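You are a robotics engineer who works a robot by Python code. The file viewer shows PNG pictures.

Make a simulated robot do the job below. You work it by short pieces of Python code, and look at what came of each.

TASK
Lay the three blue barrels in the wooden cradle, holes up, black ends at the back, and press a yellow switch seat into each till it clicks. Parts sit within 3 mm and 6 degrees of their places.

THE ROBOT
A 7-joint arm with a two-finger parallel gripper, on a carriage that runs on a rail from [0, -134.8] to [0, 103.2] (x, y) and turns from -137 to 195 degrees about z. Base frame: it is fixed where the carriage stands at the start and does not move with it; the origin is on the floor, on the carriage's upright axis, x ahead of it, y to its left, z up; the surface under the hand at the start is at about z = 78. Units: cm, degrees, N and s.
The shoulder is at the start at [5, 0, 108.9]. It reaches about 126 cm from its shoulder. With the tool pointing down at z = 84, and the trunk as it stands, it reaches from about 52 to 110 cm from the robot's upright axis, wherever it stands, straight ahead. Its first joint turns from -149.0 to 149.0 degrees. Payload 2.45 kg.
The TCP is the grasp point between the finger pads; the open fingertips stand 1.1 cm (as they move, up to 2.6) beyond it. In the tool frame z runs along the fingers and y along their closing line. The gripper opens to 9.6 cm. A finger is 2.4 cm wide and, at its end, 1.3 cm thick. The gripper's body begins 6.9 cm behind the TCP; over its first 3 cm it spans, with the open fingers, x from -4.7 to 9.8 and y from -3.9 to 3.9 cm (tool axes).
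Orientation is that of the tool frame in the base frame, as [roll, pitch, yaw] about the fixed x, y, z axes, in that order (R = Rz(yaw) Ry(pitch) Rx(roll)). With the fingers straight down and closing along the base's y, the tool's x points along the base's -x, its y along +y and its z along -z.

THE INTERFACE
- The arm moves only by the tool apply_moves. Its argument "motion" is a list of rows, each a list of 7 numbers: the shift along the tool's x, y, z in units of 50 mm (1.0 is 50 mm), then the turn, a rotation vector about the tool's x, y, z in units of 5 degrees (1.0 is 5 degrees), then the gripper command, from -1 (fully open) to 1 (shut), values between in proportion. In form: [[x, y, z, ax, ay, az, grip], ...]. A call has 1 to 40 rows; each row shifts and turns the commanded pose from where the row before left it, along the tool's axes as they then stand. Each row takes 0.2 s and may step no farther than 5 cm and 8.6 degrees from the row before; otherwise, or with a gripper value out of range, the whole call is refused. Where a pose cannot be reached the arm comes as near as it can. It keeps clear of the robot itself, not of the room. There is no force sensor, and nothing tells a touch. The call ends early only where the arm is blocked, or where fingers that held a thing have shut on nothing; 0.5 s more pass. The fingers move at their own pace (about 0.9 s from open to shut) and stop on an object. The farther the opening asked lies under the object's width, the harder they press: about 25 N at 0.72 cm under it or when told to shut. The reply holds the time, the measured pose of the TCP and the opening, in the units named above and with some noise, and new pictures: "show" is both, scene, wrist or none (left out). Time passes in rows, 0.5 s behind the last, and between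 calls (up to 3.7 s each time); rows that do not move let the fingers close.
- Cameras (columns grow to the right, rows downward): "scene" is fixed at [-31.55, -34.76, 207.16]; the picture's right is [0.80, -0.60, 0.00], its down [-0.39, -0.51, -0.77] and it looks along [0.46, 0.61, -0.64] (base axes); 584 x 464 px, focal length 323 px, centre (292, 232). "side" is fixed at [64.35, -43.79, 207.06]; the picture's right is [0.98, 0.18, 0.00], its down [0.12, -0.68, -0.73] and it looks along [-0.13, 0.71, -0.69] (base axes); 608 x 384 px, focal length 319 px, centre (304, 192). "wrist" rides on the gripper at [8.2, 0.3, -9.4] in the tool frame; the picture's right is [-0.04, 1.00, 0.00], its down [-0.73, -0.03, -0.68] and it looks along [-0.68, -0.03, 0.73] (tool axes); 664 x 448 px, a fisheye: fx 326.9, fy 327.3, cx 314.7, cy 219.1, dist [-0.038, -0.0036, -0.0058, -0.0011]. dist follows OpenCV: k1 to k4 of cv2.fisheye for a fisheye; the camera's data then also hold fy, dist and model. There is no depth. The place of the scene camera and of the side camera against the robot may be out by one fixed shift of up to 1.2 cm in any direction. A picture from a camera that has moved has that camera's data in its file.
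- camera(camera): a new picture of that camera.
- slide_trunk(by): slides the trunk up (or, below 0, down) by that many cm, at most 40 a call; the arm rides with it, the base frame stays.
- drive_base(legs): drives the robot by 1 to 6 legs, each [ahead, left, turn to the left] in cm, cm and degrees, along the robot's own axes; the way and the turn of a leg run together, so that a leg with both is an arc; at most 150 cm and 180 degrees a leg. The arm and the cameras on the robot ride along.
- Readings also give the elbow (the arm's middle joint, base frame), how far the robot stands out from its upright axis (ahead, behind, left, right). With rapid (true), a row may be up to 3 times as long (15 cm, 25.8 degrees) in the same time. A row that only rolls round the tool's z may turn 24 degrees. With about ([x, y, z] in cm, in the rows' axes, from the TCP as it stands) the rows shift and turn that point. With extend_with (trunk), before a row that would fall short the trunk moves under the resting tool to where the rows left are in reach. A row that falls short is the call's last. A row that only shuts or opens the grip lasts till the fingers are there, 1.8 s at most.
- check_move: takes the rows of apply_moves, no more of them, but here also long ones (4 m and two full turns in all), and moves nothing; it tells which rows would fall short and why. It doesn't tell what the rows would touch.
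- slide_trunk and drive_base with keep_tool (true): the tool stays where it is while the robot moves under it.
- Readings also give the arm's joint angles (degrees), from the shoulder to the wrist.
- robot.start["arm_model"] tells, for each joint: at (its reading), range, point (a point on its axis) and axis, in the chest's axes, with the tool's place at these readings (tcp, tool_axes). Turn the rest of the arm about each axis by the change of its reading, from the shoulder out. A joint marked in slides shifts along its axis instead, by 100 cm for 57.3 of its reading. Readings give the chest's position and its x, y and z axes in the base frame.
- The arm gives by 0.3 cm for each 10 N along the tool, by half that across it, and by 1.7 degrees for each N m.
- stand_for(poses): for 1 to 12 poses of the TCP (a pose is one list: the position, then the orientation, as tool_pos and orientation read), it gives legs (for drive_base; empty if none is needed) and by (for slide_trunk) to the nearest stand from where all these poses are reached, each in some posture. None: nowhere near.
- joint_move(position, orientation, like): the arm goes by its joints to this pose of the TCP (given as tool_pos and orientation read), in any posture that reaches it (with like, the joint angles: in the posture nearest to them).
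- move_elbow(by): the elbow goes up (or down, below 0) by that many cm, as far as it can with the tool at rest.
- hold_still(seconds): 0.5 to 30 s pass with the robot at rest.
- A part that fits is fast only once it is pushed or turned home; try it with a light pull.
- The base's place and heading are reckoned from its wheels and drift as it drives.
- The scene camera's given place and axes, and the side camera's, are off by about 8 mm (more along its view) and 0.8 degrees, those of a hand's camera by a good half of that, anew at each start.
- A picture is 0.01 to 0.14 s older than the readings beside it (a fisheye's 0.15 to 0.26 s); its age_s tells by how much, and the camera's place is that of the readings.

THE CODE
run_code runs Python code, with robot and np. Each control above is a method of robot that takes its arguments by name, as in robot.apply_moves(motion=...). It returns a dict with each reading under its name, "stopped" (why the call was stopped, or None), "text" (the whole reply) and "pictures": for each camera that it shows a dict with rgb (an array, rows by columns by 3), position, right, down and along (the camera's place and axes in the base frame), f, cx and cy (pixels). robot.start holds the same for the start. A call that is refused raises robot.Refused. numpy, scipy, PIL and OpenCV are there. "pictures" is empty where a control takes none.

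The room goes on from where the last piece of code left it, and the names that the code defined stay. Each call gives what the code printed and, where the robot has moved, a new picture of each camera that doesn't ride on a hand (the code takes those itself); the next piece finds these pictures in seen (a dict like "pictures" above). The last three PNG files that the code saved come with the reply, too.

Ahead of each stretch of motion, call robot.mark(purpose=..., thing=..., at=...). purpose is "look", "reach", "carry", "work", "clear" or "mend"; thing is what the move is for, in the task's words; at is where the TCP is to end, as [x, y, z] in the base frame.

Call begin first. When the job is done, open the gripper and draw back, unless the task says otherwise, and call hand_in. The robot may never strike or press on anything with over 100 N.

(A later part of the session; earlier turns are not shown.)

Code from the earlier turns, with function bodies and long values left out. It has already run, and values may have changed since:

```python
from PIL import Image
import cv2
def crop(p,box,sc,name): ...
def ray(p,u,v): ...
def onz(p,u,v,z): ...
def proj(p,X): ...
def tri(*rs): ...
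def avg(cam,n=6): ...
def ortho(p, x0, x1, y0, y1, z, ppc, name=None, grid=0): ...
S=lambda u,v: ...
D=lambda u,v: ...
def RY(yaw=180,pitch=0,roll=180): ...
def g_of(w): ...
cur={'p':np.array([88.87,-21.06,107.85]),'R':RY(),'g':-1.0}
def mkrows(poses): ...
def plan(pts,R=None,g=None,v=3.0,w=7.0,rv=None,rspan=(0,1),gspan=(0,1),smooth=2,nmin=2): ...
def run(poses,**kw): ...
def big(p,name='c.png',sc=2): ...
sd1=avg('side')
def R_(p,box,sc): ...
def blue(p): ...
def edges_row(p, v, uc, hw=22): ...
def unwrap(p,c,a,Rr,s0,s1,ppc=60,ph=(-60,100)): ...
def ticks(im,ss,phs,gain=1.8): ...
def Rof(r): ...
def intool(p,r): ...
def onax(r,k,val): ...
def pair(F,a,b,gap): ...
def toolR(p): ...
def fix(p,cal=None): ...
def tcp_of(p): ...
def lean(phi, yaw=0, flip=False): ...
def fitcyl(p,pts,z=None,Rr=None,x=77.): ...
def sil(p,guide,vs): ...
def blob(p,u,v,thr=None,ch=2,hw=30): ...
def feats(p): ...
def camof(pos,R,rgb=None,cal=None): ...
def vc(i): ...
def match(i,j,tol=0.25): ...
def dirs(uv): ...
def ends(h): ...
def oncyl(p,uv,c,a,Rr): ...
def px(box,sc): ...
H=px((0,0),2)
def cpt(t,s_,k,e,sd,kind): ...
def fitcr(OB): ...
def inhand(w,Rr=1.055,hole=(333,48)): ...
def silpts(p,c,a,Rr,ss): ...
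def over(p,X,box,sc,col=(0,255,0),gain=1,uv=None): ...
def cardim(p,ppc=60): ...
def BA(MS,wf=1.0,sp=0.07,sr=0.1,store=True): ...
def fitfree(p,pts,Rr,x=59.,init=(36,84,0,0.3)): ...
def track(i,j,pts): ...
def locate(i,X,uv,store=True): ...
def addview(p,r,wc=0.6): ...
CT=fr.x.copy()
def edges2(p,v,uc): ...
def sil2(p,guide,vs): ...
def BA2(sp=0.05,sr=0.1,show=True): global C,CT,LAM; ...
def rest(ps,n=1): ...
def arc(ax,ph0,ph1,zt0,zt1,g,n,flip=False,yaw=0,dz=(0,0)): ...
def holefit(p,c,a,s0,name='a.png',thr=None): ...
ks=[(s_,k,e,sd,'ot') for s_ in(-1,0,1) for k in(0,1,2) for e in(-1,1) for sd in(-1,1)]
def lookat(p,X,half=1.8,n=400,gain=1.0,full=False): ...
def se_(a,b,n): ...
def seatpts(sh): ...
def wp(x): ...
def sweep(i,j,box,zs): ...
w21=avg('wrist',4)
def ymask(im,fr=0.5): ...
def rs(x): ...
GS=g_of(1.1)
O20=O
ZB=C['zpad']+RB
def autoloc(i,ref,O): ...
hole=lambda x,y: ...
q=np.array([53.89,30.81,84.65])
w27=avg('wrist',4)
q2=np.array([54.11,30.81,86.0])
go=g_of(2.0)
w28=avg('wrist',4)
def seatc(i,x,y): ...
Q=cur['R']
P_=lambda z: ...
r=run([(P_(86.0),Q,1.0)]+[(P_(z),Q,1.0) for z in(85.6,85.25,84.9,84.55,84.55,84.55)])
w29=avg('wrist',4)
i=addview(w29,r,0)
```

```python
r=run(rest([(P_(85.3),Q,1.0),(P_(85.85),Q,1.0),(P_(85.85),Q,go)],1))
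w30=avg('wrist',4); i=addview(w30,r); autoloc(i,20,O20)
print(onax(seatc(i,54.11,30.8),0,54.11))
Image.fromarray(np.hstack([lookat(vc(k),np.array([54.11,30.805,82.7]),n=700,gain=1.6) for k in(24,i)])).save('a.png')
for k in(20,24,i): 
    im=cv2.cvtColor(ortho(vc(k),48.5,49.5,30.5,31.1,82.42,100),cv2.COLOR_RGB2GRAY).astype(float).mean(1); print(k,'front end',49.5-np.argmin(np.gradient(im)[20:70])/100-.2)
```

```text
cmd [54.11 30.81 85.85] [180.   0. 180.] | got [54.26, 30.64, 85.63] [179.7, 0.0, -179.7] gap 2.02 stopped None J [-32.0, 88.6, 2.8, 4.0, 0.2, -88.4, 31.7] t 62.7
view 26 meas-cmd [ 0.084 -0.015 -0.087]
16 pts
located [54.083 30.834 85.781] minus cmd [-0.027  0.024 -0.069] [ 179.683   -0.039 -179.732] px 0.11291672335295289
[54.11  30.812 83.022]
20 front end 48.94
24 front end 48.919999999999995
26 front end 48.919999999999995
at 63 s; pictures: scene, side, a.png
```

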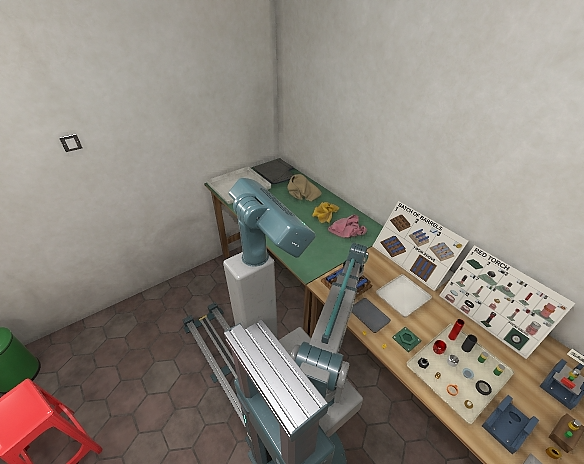

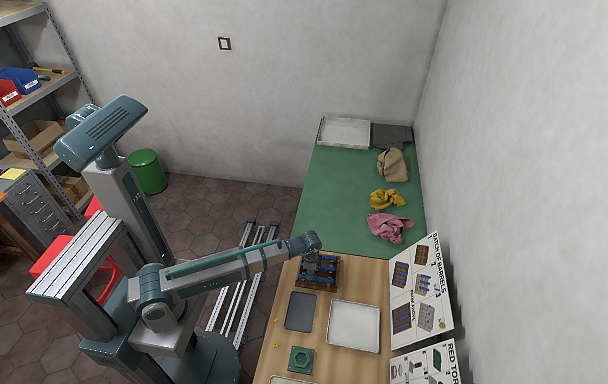

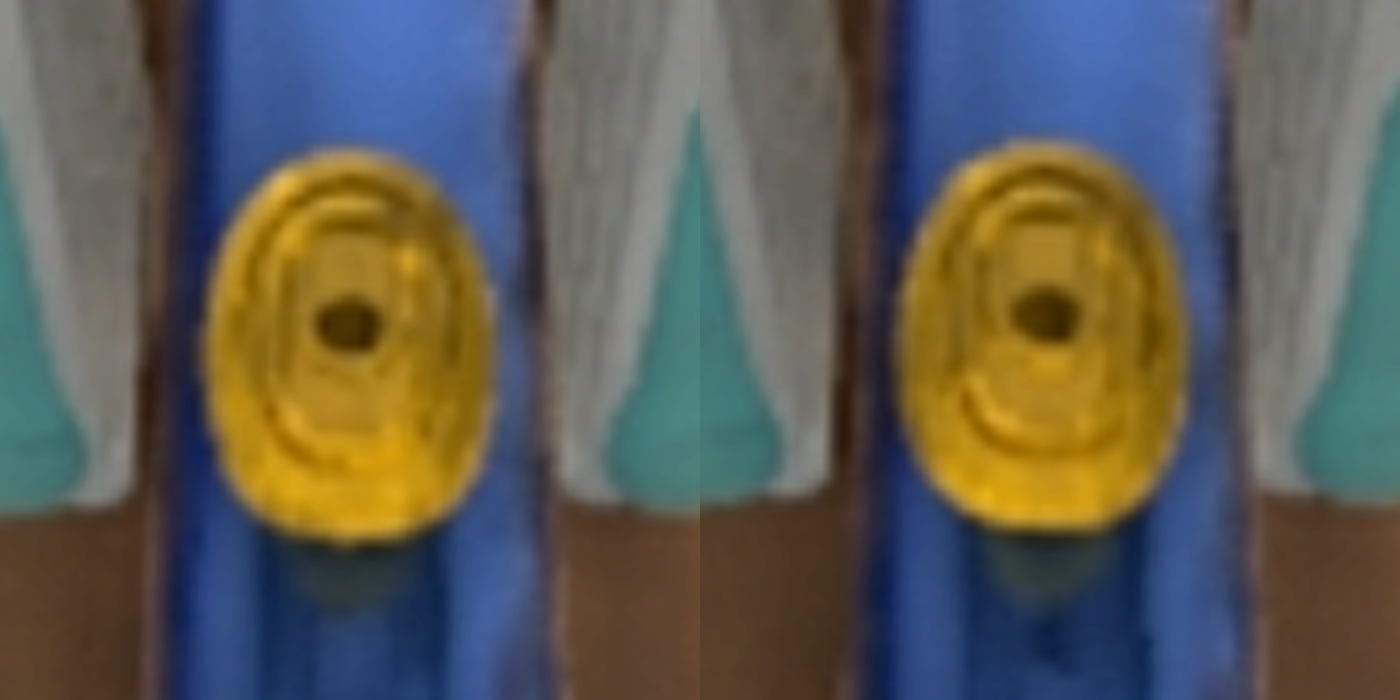

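```python
Xc=np.array([54.11,30.805,82.7]); ims=[lookat(vc(k),Xc,n=500,gain=1.6) for k in(21,22,23,24,25,26)]
def ywidth(k,Xc):
    q=lookat(vc(k),Xc,n=721,full=True); f=q['rgb'].astype(float); y=f[...,0]-f[...,2]
    pr=y[345:385].mean(0); m=np.nonzero(pr>0.5*(np.median(pr[250:290])+min(pr[190:205].mean(),0)))[0]; m=m[(m>170)&(m<550)]
    pc=y[:,340:380].mean(1); n_=np.nonzero(pc>35)[0]
    return (m.max()-m.min())/200,(n_.min()-360)/200,(n_.max()-360)/200
for k in(22,23,24,26): print(k,ywidth(k,Xc))
for im in ims:
    for v in range(50,500,50): cv2.line(im,(0,v),(12,v),(0,255,0),1); cv2.line(im,(245,v),(255,v),(0,255,0),1)
Image.fromarray(np.vstack([np.hstack(ims[:3]),np.hstack(ims[3:])])).save('a.png')
a,b=[lookat(vc(k),Xc,n=361)[...,0].astype(np.float32) for k in(24,26)]; m=np.zeros((361,361),np.uint8); cv2.ellipse(m,(180,176),(88,112),0,0,360,255,-1)
print(cv2.findTransformECC(a,b,np.eye(2,3,dtype=np.float32),cv2.MOTION_AFFINE,(3,200,1e-6),m,5))
```

```text
22 (np.float64(1.44), np.float64(-1.01), np.float64(0.945))
23 (np.float64(1.455), np.float64(-0.945), np.float64(0.985))
24 (np.float64(1.45), np.float64(-0.995), np.float64(0.995))
26 (np.float64(1.44), np.float64(-1.03), np.float64(0.935))
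(0.9647301491457372, array([[ 0.996, -0.01 , -0.638],
       [ 0.007,  1.005, -7.184]], dtype=float32))
at 63 s; pictures: a.png
```

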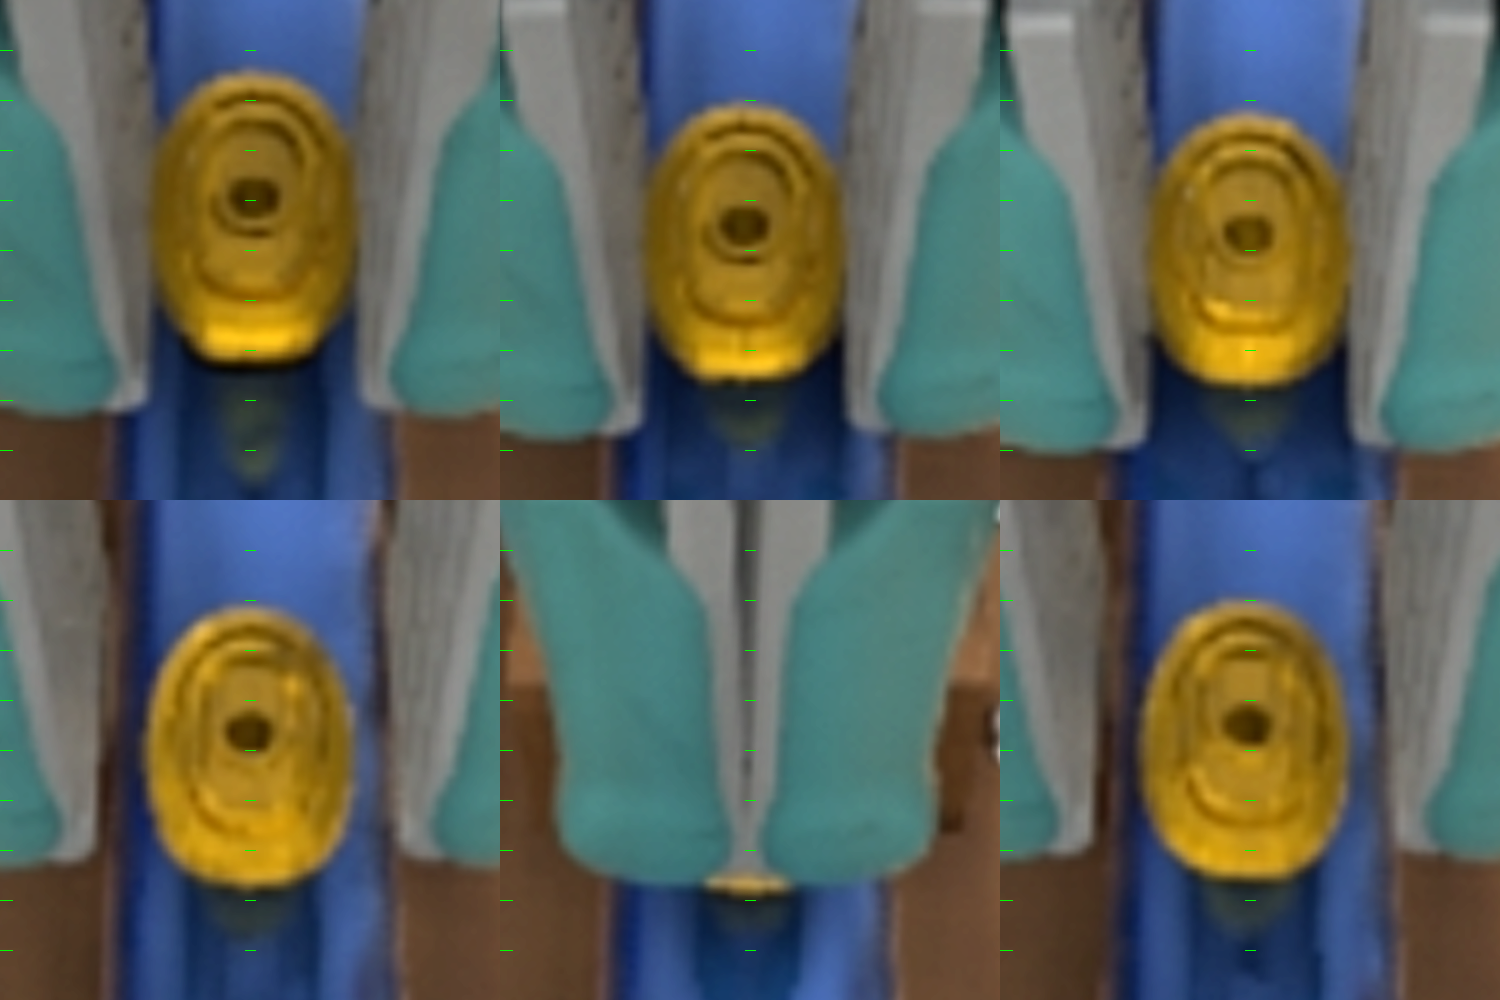

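```python
r=run([(P_(85.85),Q,1.0)]+[(P_(z),Q,1.0) for z in(85.4,84.95,84.5,84.1,83.7,83.7,83.7)])
print(r['text'])
w31=avg('wrist',4); i=addview(w31,r,0); autoloc(i,20,O20)
Image.fromarray(np.hstack([lookat(vc(k),Xc,n=600,gain=1.6) for k in(25,i)])).save('a.png')
```

```text
cmd [54.11 30.81 83.7 ] [180.   0. 180.] | got [54.05, 30.64, 85.08] [179.5, 0.4, -179.7] gap 0.0 stopped None J [-31.9, 87.7, 2.8, 4.0, 0.2, -87.2, 31.6] t 64.9
time: 64.9
tool_pos: [54.05, 30.64, 85.08]
orientation: [179.5, 0.4, -179.7]
finger_gap: 0.0
joint angles: [-31.9, 87.7, 2.8, 4.0, 0.2, -87.2, 31.6]
elbow: [45.62, 25.36, 106.98]
joints allow a turn about the tool's z of: [140.0, -200.0]
trunk travel left (down, up): [-59.4, 11.6]
robot x, y, heading: [0.18, -0.14, 0.2]
stands out: [59.1, 21.8, 124.2, 155.8]
chest position: [-0.08, -0.14, 109.09]
chest axes: [[1.0, 0.0, 0.0018], [0.0, 1.0, 0.001], [-0.0018, -0.001, 1.0]]
view 27 meas-cmd [-0.04  -0.069  1.41 ]
16 pts
located [54.056 30.793 85.047] minus cmd [-0.054 -0.017  1.347] [ 179.442    0.374 -179.741] px 0.19105566796123696
at 65 s; pictures: scene, side, a.png
```

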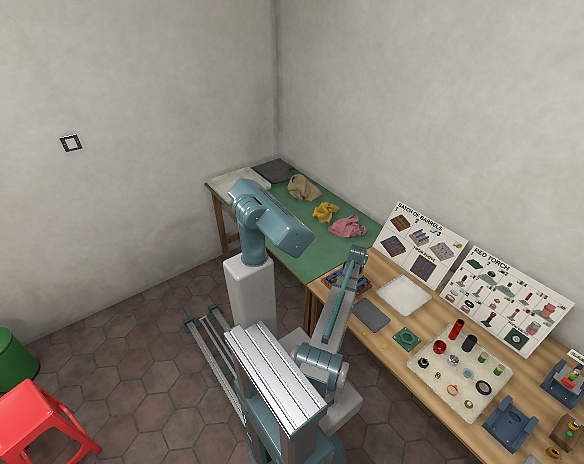

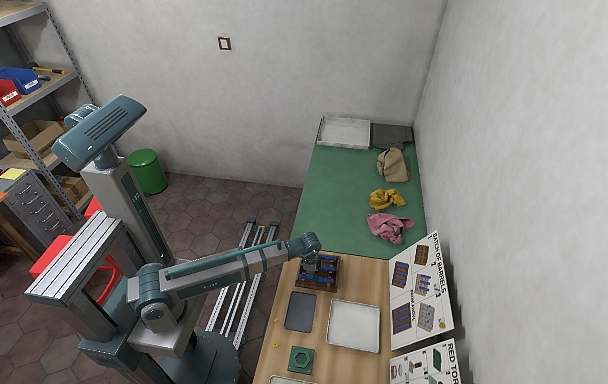

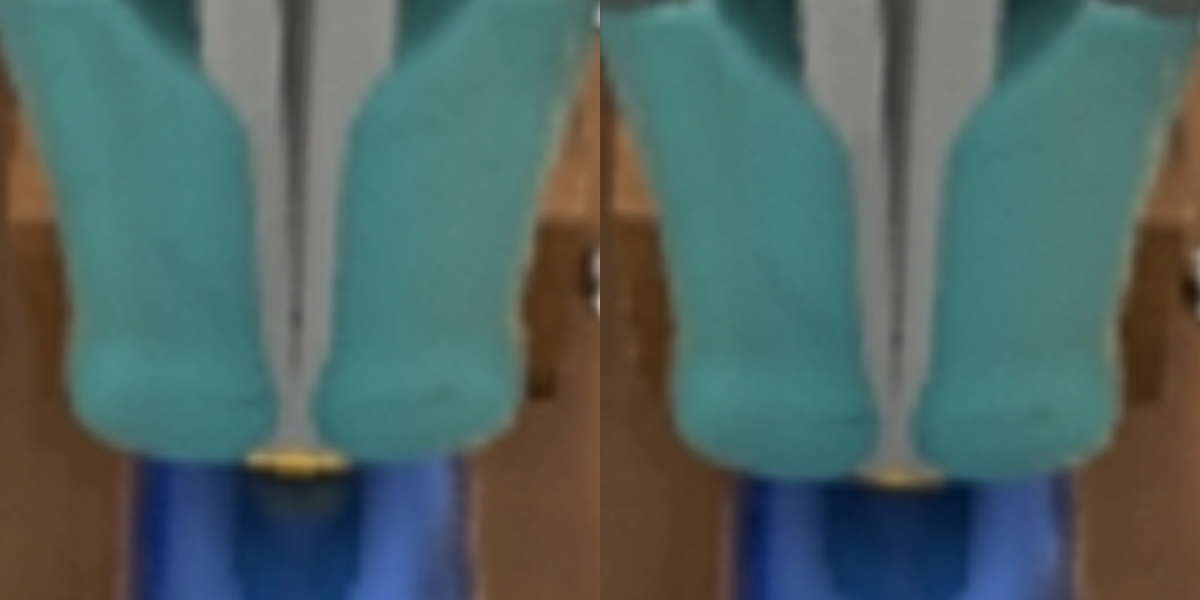

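```python
r=run(rest([(P_(84.5),Q,1.0),(P_(85.1),Q,1.0),(P_(85.6),Q,1.0),(P_(85.6),Q,go)],1))
w32=avg('wrist',4); i=addview(w32,r); autoloc(i,20,O20)
print(onax(seatc(i,54.11,30.8),0,54.11),ywidth(i,Xc))
Image.fromarray(np.hstack([lookat(vc(k),Xc,n=700,gain=1.6) for k in(26,i)])).save('a.png')
```

```text
cmd [54.11 30.81 85.6 ] [180.   0. 180.] | got [54.04, 30.66, 85.64] [-180.0, -0.2, -179.8] gap 1.98 stopped None J [-32.0, 88.4, 2.8, 4.1, 0.0, -88.5, 31.7] t 66.4
view 28 meas-cmd [-0.028  0.035  0.05 ]
16 pts
located [54.095 30.811 85.533] minus cmd [-0.015  0.001 -0.067] [-179.977   -0.214 -179.728] px 0.10636714476045485
[54.11  30.774 82.695] (np.float64(1.425), np.float64(-0.85), np.float64(1.075))
at 66 s; pictures: scene, side, a.png
```

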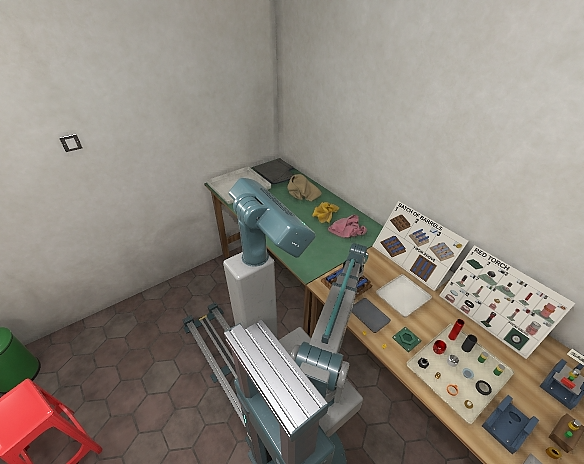

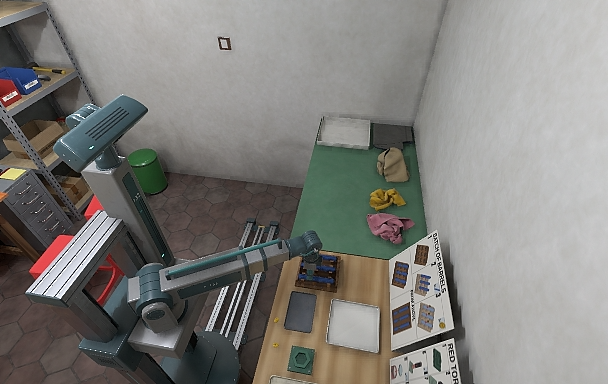

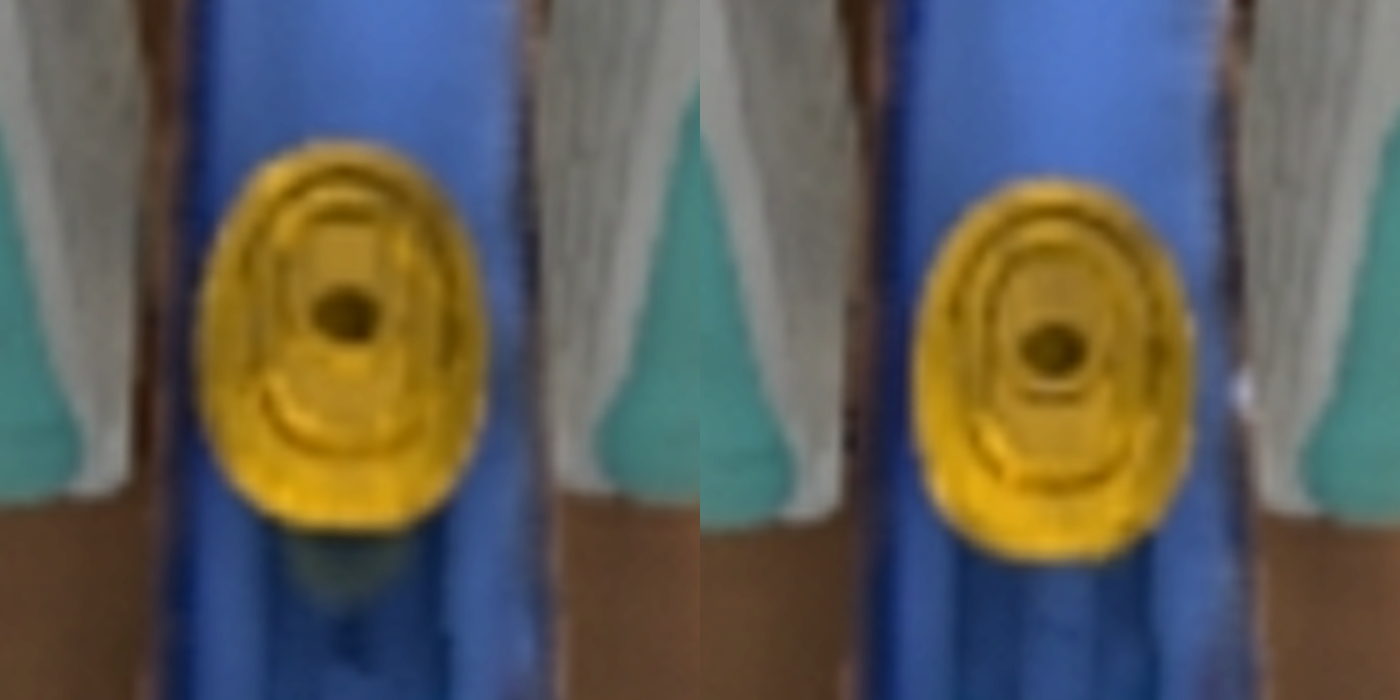

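```python
P_=lambda z:np.array([54.11,30.78,z])
r=run([(P_(85.1),Q,go),(P_(84.72),Q,go),(P_(84.72),Q,go),(P_(84.72),Q,GS)]); wa=avg('wrist',2)
r=run(rest([(P_(84.87),Q,GS),(P_(85.02),Q,GS)],2))
w33=avg('wrist',4); i=addview(w33,r); autoloc(i,20,O20)
print(onax(seatc(i,54.11,30.8),0,54.11))
def barw(k,y,x0=49.2,x1=49.9):
    im=ortho(vc(k),x0,x1,y-1.6,y+1.6,ZB,200).astype(float).mean(0); b=(im[:,2]-im[:,0])/(im.sum(1)+20); m=np.nonzero(b>-0.02)[0]; return np.ptp(m)/200
print([barw(k,30.79) for k in(24,26,28,i)])
Image.fromarray(np.hstack([np.clip(ortho(vc(k),48,68,28.3,33.3,82.44,55,None,1)*1.5,0,255).astype(np.uint8) for k in(28,i)])).save('a.png')
Image.fromarray(np.hstack([lookat(vc(k),Xc,n=700,gain=1.6) for k in(28,i)])).save('b.png')
```

```text
cmd [54.11 30.78 84.72] [180.   0. 180.] | got [54.05, 30.65, 84.67] [-180.0, -0.1, -179.8] gap 1.5 stopped None J [-32.0, 87.5, 2.8, 4.1, 0.0, -87.6, 31.7] t 68.0
cmd [54.11 30.78 85.02] [180.   0. 180.] | got [54.14, 30.7, 85.0] [-180.0, -0.2, -179.8] gap 1.5 stopped None J [-32.0, 87.8, 2.8, 4.1, 0.1, -88.0, 31.7] t 68.9
view 29 meas-cmd [ 0.04  -0.031  0.008]
16 pts
located [54.107 30.805 84.936] minus cmd [-0.003  0.025 -0.084] [-179.973   -0.26  -179.737] px 0.23754250138094335
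[54.11  30.822 82.999]
[np.float64(2.15), np.float64(2.155), np.float64(2.155), np.float64(2.22)]
at 69 s; pictures: scene, side, a.png, b.png
```

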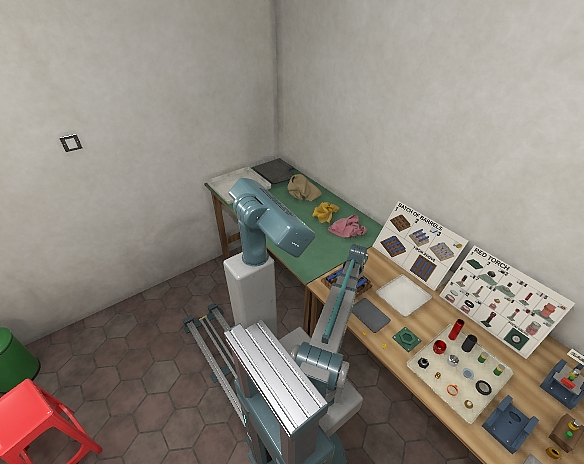

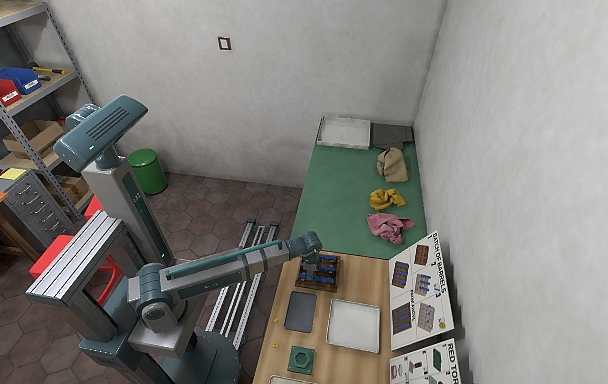

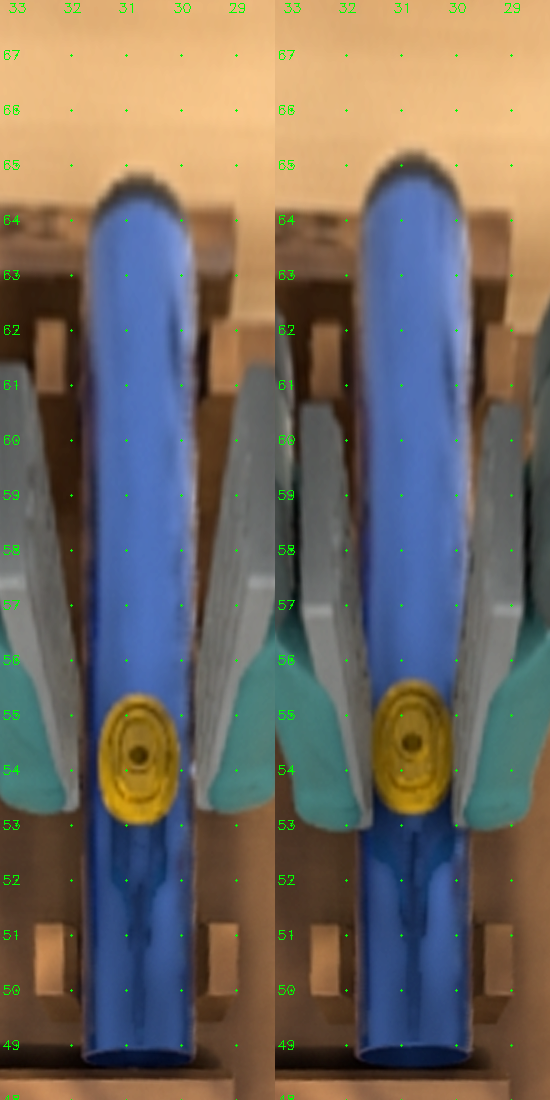

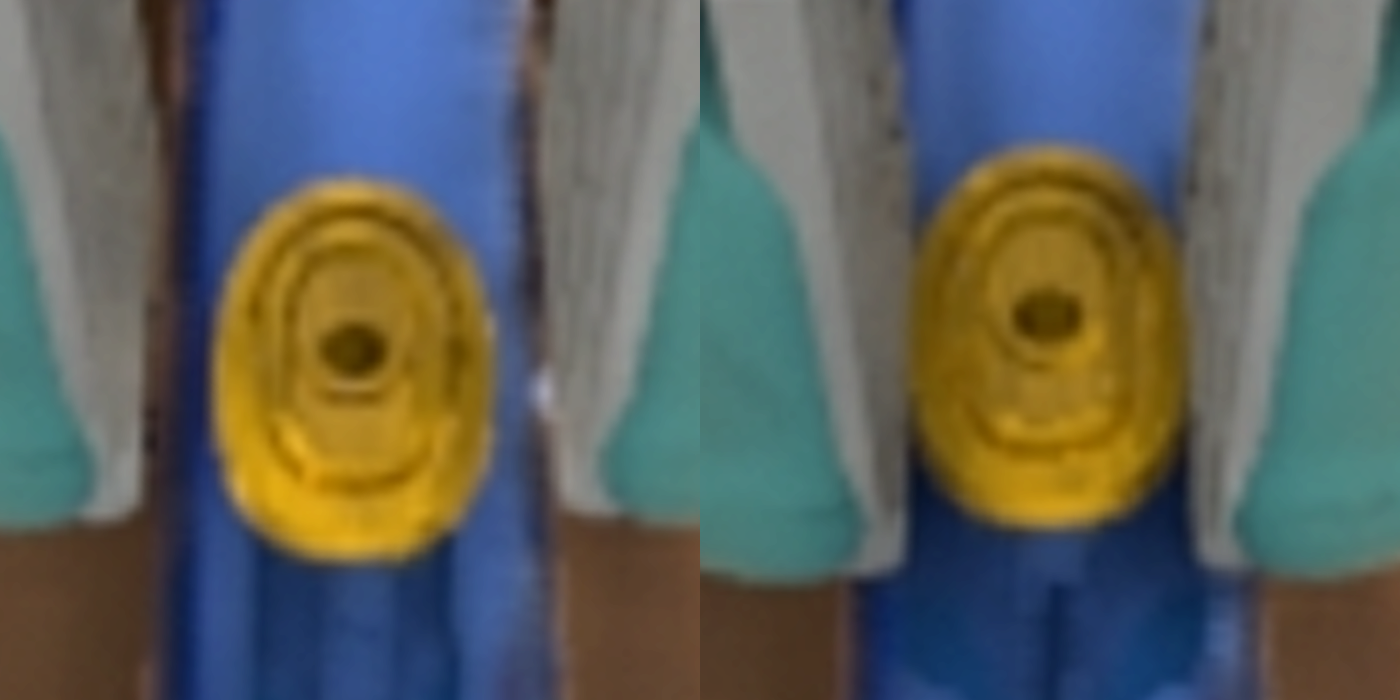

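```python
run([(P_(84.85),Q,GS),(P_(84.71),Q,GS),(P_(84.71),Q,GS)])
robot.mark(purpose='clear',thing='yellow switch seat',at=[54.1,30.8,89])
r=run([(P_(84.71),Q,g_of(2.3)),(P_(85.7),Q,g_of(2.3)),(P_(87.7),Q,g_of(2.3)),(P_(89),Q,g_of(2.3))])
w34=avg('wrist',3); i=addview(w34,r); autoloc(i,20,O20); print(onax(seatc(i,54.11,30.8),0,54.11))
S2=onax(ray(vc(15),*H(1105,431)),2,78.8); S3=onax(ray(vc(15),*H(1177,379)),2,78.8); print(S2,S3,onax(ray(vc(16),*H(1123,450)),2,78.8),onax(ray(vc(16),*H(1194,396)),2,78.8))
sd2=avg('side',12); sc2=avg('scene',8)
def ycen(p,x,y,z=80.9):
    im=ortho(p,x-2.2,x+2.2,y-2.2,y+2.2,z,60).astype(float); yl=(im[...,0]+im[...,1])/2-im[...,2]; bg=np.median(yl); w=np.clip(yl-bg-0.3*(yl.max()-bg),0,None)
    I,J=np.mgrid[:w.shape[0],:w.shape[1]]; X=x+2.2-I/60;Y=y+2.2-J/60; m=np.array([(X*w).sum(),(Y*w).sum()])/w.sum(); Cv=np.cov(np.c_[X.ravel(),Y.ravel()].T,aweights=w.ravel())
    return m,np.degrees(.5*np.arctan2(2*Cv[0,1],Cv[0,0]-Cv[1,1])),np.sqrt(np.linalg.eigvalsh(Cv)),im.astype(np.uint8)[:260,:260]
o=[ycen(sd1,54.6,21),ycen(sd2,42.9,11.5),ycen(sd2,45,2)]
for t in o: print(t[:3])
Image.fromarray(np.vstack([np.hstack([t[3] for t in o]+[o[0][3]*0]),np.hstack([lookat(vc(k),s_,n=260,gain=1.4) for s_ in(S2,S3) for k in(15,16)])])).resize((1560,780)).save('a.png')
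big(w34)
```

```text
cmd [54.11 30.78 84.71] [180.   0. 180.] | got [54.09, 30.57, 84.71] [179.9, -0.2, -179.8] gap 1.5 stopped None J [-32.0, 87.5, 2.8, 4.1, 0.0, -87.7, 31.7] t 69.6
cmd [54.11 30.78 89.  ] [180.   0. 180.] | got [54.1, 30.59, 88.97] [179.9, -0.1, -179.8] gap 2.34 stopped None J [-32.0, 91.8, 2.8, 4.0, 0.0, -91.9, 31.8] t 71.3
view 30 meas-cmd [-0.009 -0.119 -0.012]
20 pts
located [54.004 30.783 88.849] minus cmd [-0.106  0.003 -0.151] [ 179.942   -0.124 -179.774] px 0.09759753949543892
[54.11  30.787 82.663]
[43.768 11.437 78.8  ] [45.889  2.184 78.8  ] [43.952 11.583 78.8  ] [45.963  2.106 78.8  ]
(array([54.681, 20.929]), np.float64(49.200838474524474), array([0.379, 0.505]))
(array([42.932, 11.533]), np.float64(62.417341524059196), array([0.349, 0.463]))
(array([45.027,  1.988]), np.float64(9.589009959253591), array([0.367, 0.475]))
at 71 s; pictures: scene, side, a.png, c.png
```

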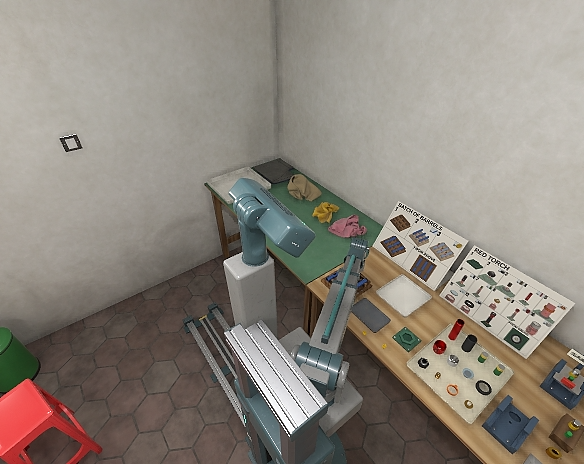

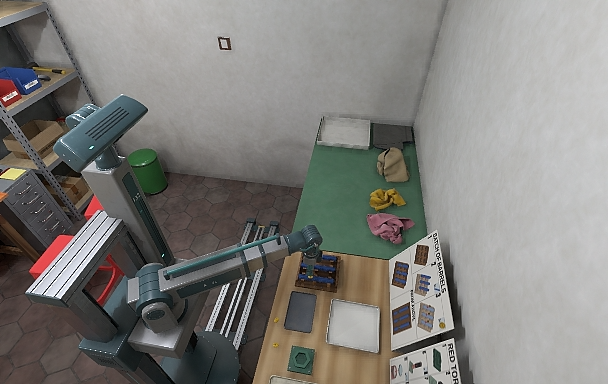

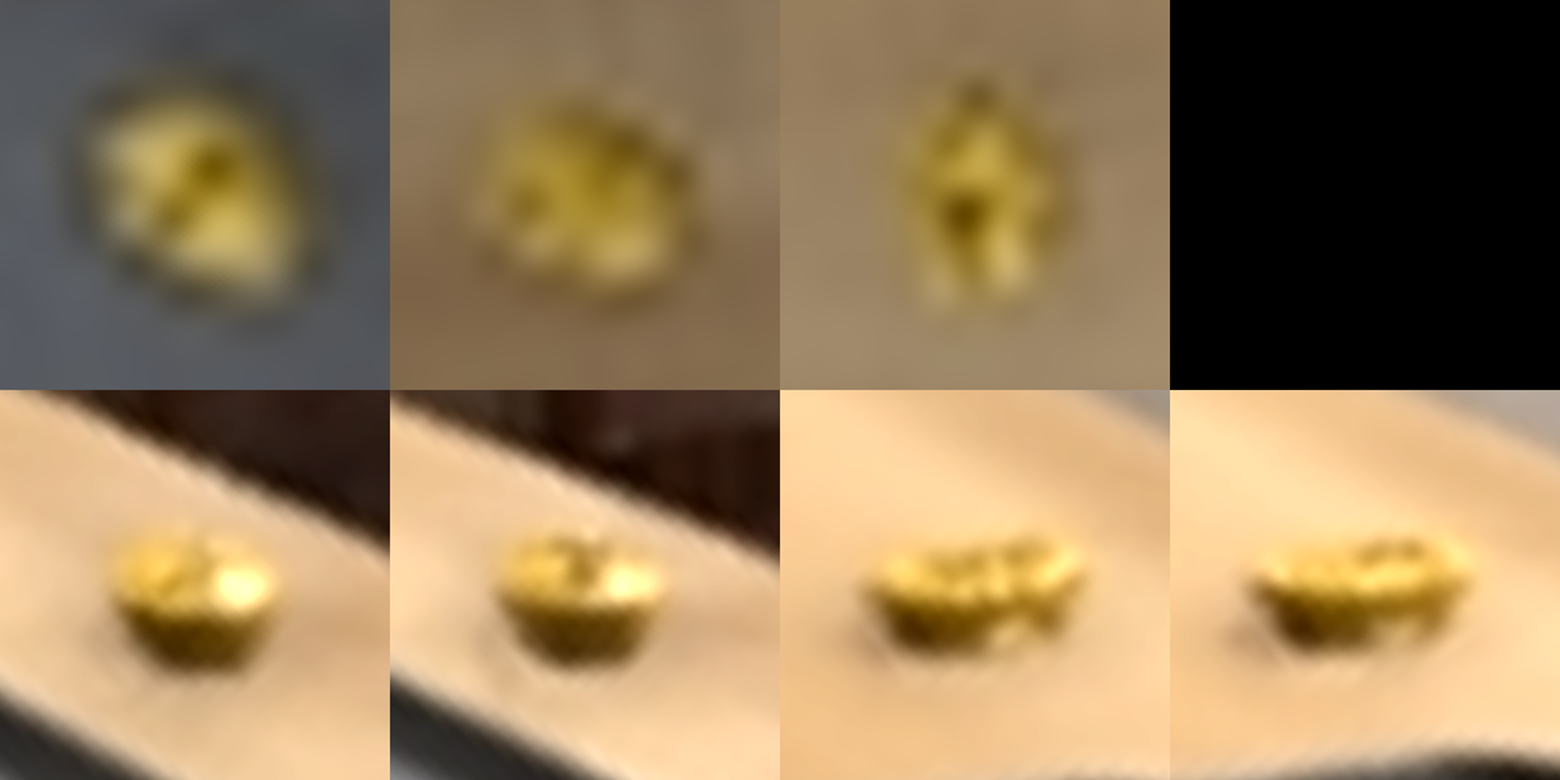

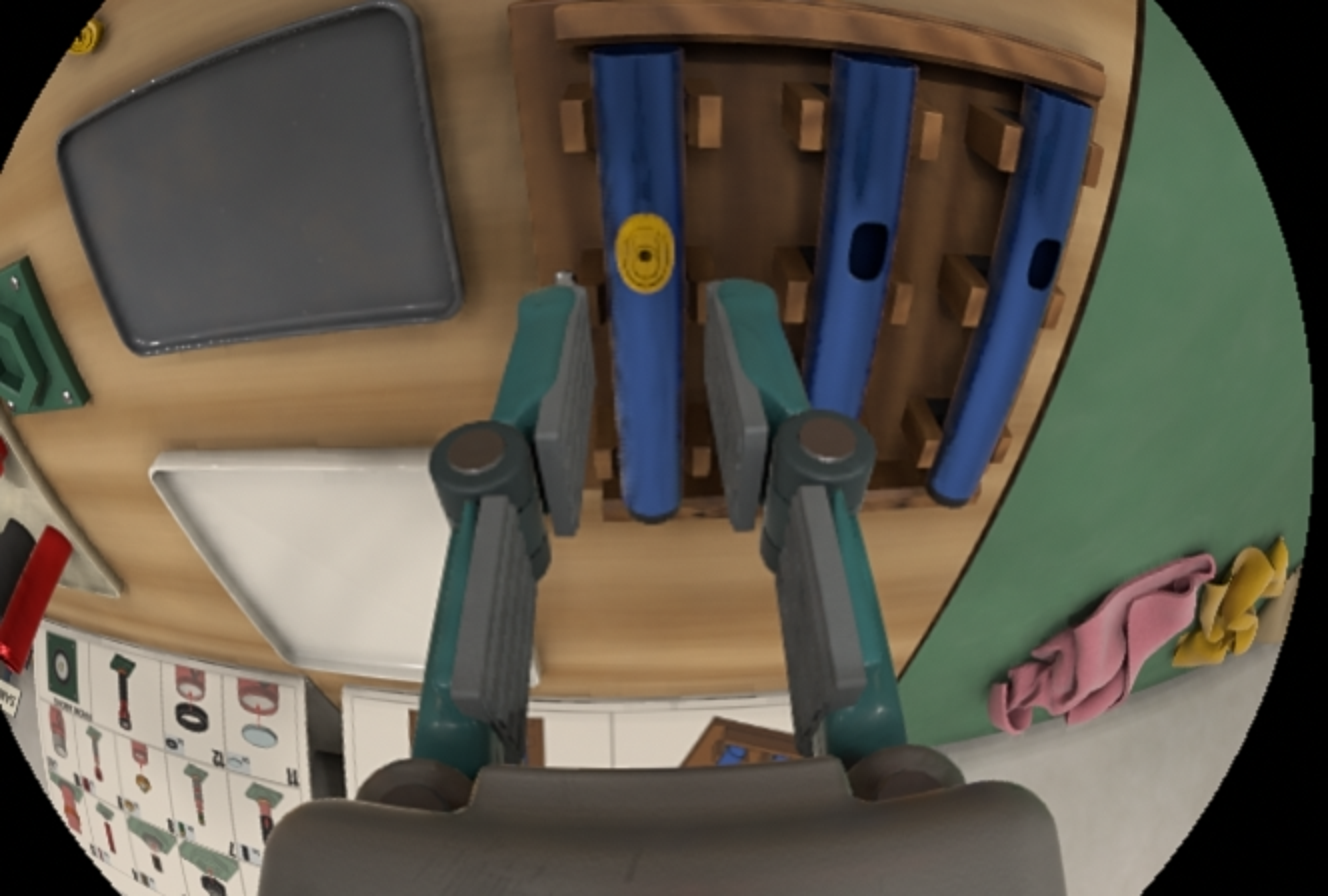

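```python
print(robot.stand_for(poses=[[43.6,10.75,80.9,180,0,-122],[45.65,1.2,80.9,180,0,-172],[54.1,42.8,85,180,0,180]])['text'])
robot.mark(purpose='reach',thing='yellow switch seat',at=[43.6,10.75,80.9])
r=robot.drive_base(legs=[[0,-24,0]]); print(r['text'])
w35=avg('wrist',3); big(w35); print(tcp_of(w35))
```

```text
legs: [[0.0, -15.0, 0.0]]
by: 10.0
time: 73.3
tool_pos: [53.96, 6.92, 89.03]
orientation: [-180.0, -0.1, -179.6]
finger_gap: 2.34
joint angles: [-32.0, 91.8, 2.8, 4.0, 0.0, -91.9, 31.8]
elbow: [45.5, 1.31, 110.19]
trunk travel left (down, up): [-59.4, 11.6]
robot x, y, heading: [0.34, -23.93, 0.2]
stands out: [59.2, 21.8, 148.1, 131.9]
chest position: [-0.05, -23.8, 108.84]
chest axes: [[1.0, 0.0017, 0.0], [-0.0017, 1.0, 0.0002], [0.0, -0.0002, 1.0]]
[53.869  7.026 89.092]
at 73 s; pictures: scene, side, c.png
```

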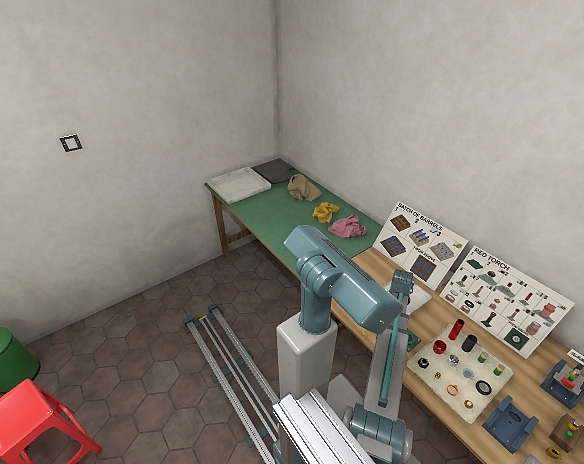

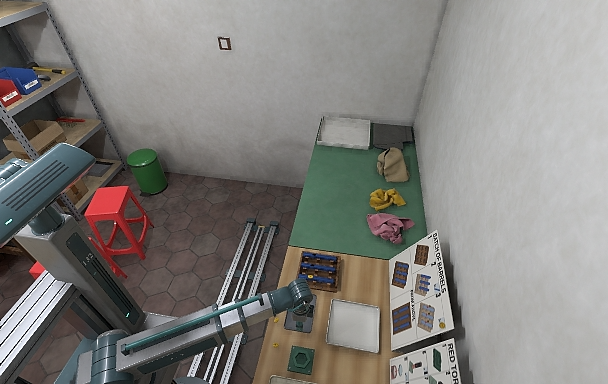

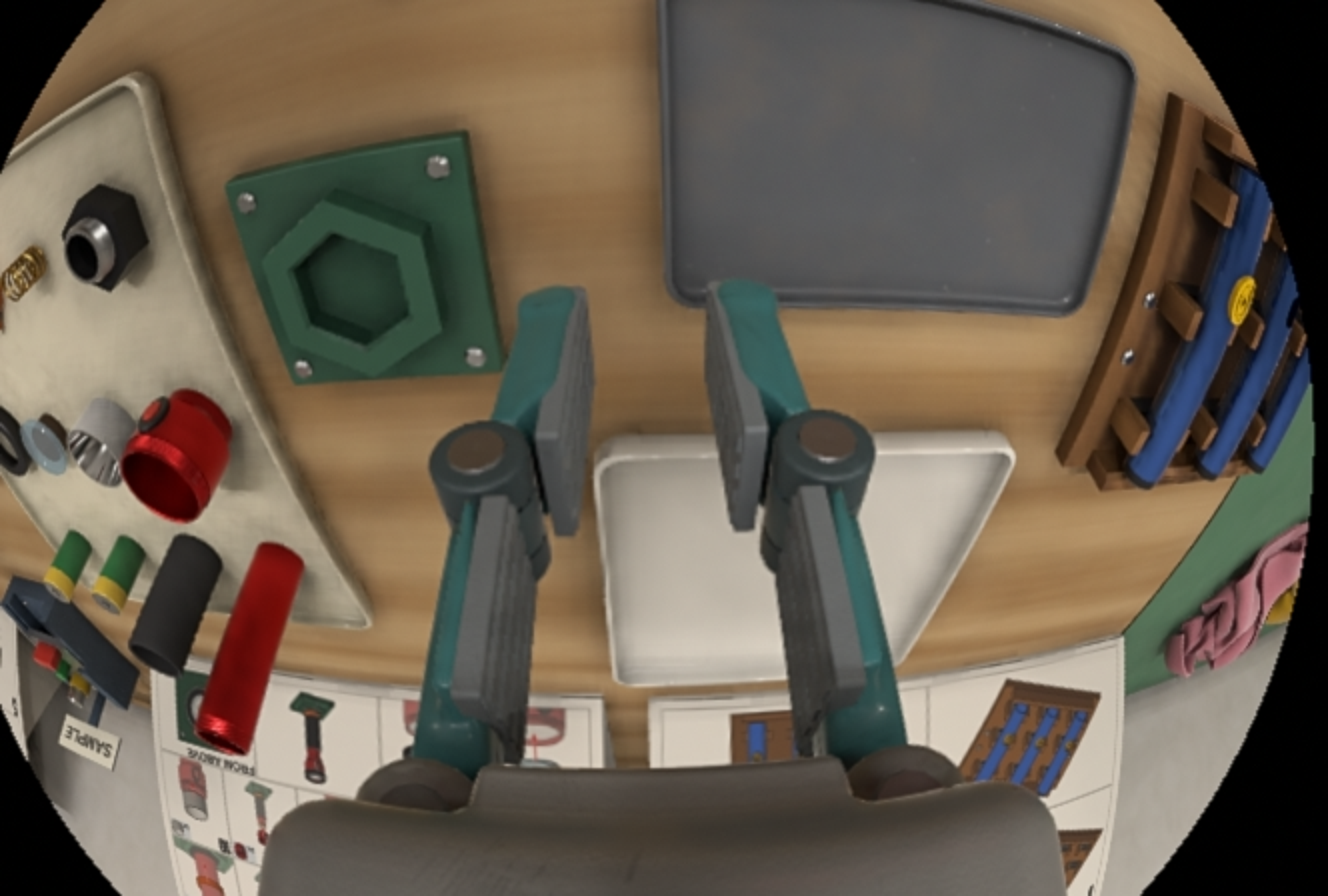

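```python
cur['p']=np.array([53.98,7.03,89.0]); cur['R']=RY(180.15); i=addview(w35,r)
print(tri(seatc(30,54.11,30.8),ray(vc(i),*H(1243,300))),'screw',onax(ray(vc(i),*H(1129,356)),2,79.4),onax(ray(vc(11),*H(488,291)),2,79.4))
Image.fromarray(over(vc(i),[cpt(CT,*k) for k in ks],(520,40,664,250),5,gain=1.4)).save('b.png')
pre=np.array([43.6,10.75,83.1]); Rg=RY(238)
ps=rest(plan([pre+[0.8,-.3,3.5],pre],R=Rg,v=2.2),2); ck=robot.check_move(motion=mkrows(ps))['text']; print(ck)
if 'every' in ck:
    r=run(ps); w36=avg('wrist',4); big(w36); i=addview(w36,r)
    tc=camof(np.zeros(3),RY(),w36['rgb']); t21=camof(np.zeros(3),RY(),w21['rgb'])
    Image.fromarray(np.hstack([np.clip(ortho(t,-2,2,-1.7,1.7,-4.3,200,None,.5)*1.3,0,255).astype(np.uint8) for t in(t21,tc)])).save('a.png')
```

```text
view 31 meas-cmd [-0.066 -0.057  0.061]
(array([54.103, 30.786, 82.573]), [0.047, 0.047]) screw [59.432 28.051 79.4  ] [59.52  28.231 79.4  ]
every row is in reach
cmd [43.6  10.75 83.1 ] [-180.    0. -122.] | got [43.53, 10.6, 83.15] [-179.9, -0.3, -121.6] gap 2.34 stopped None J [-41.8, 85.5, 1.1, 2.3, -0.2, -85.7, -16.5] t 75.7
view 32 meas-cmd [-0.095 -0.178  0.04 ]
at 76 s; pictures: scene, side, b.png, c.png, a.png
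```

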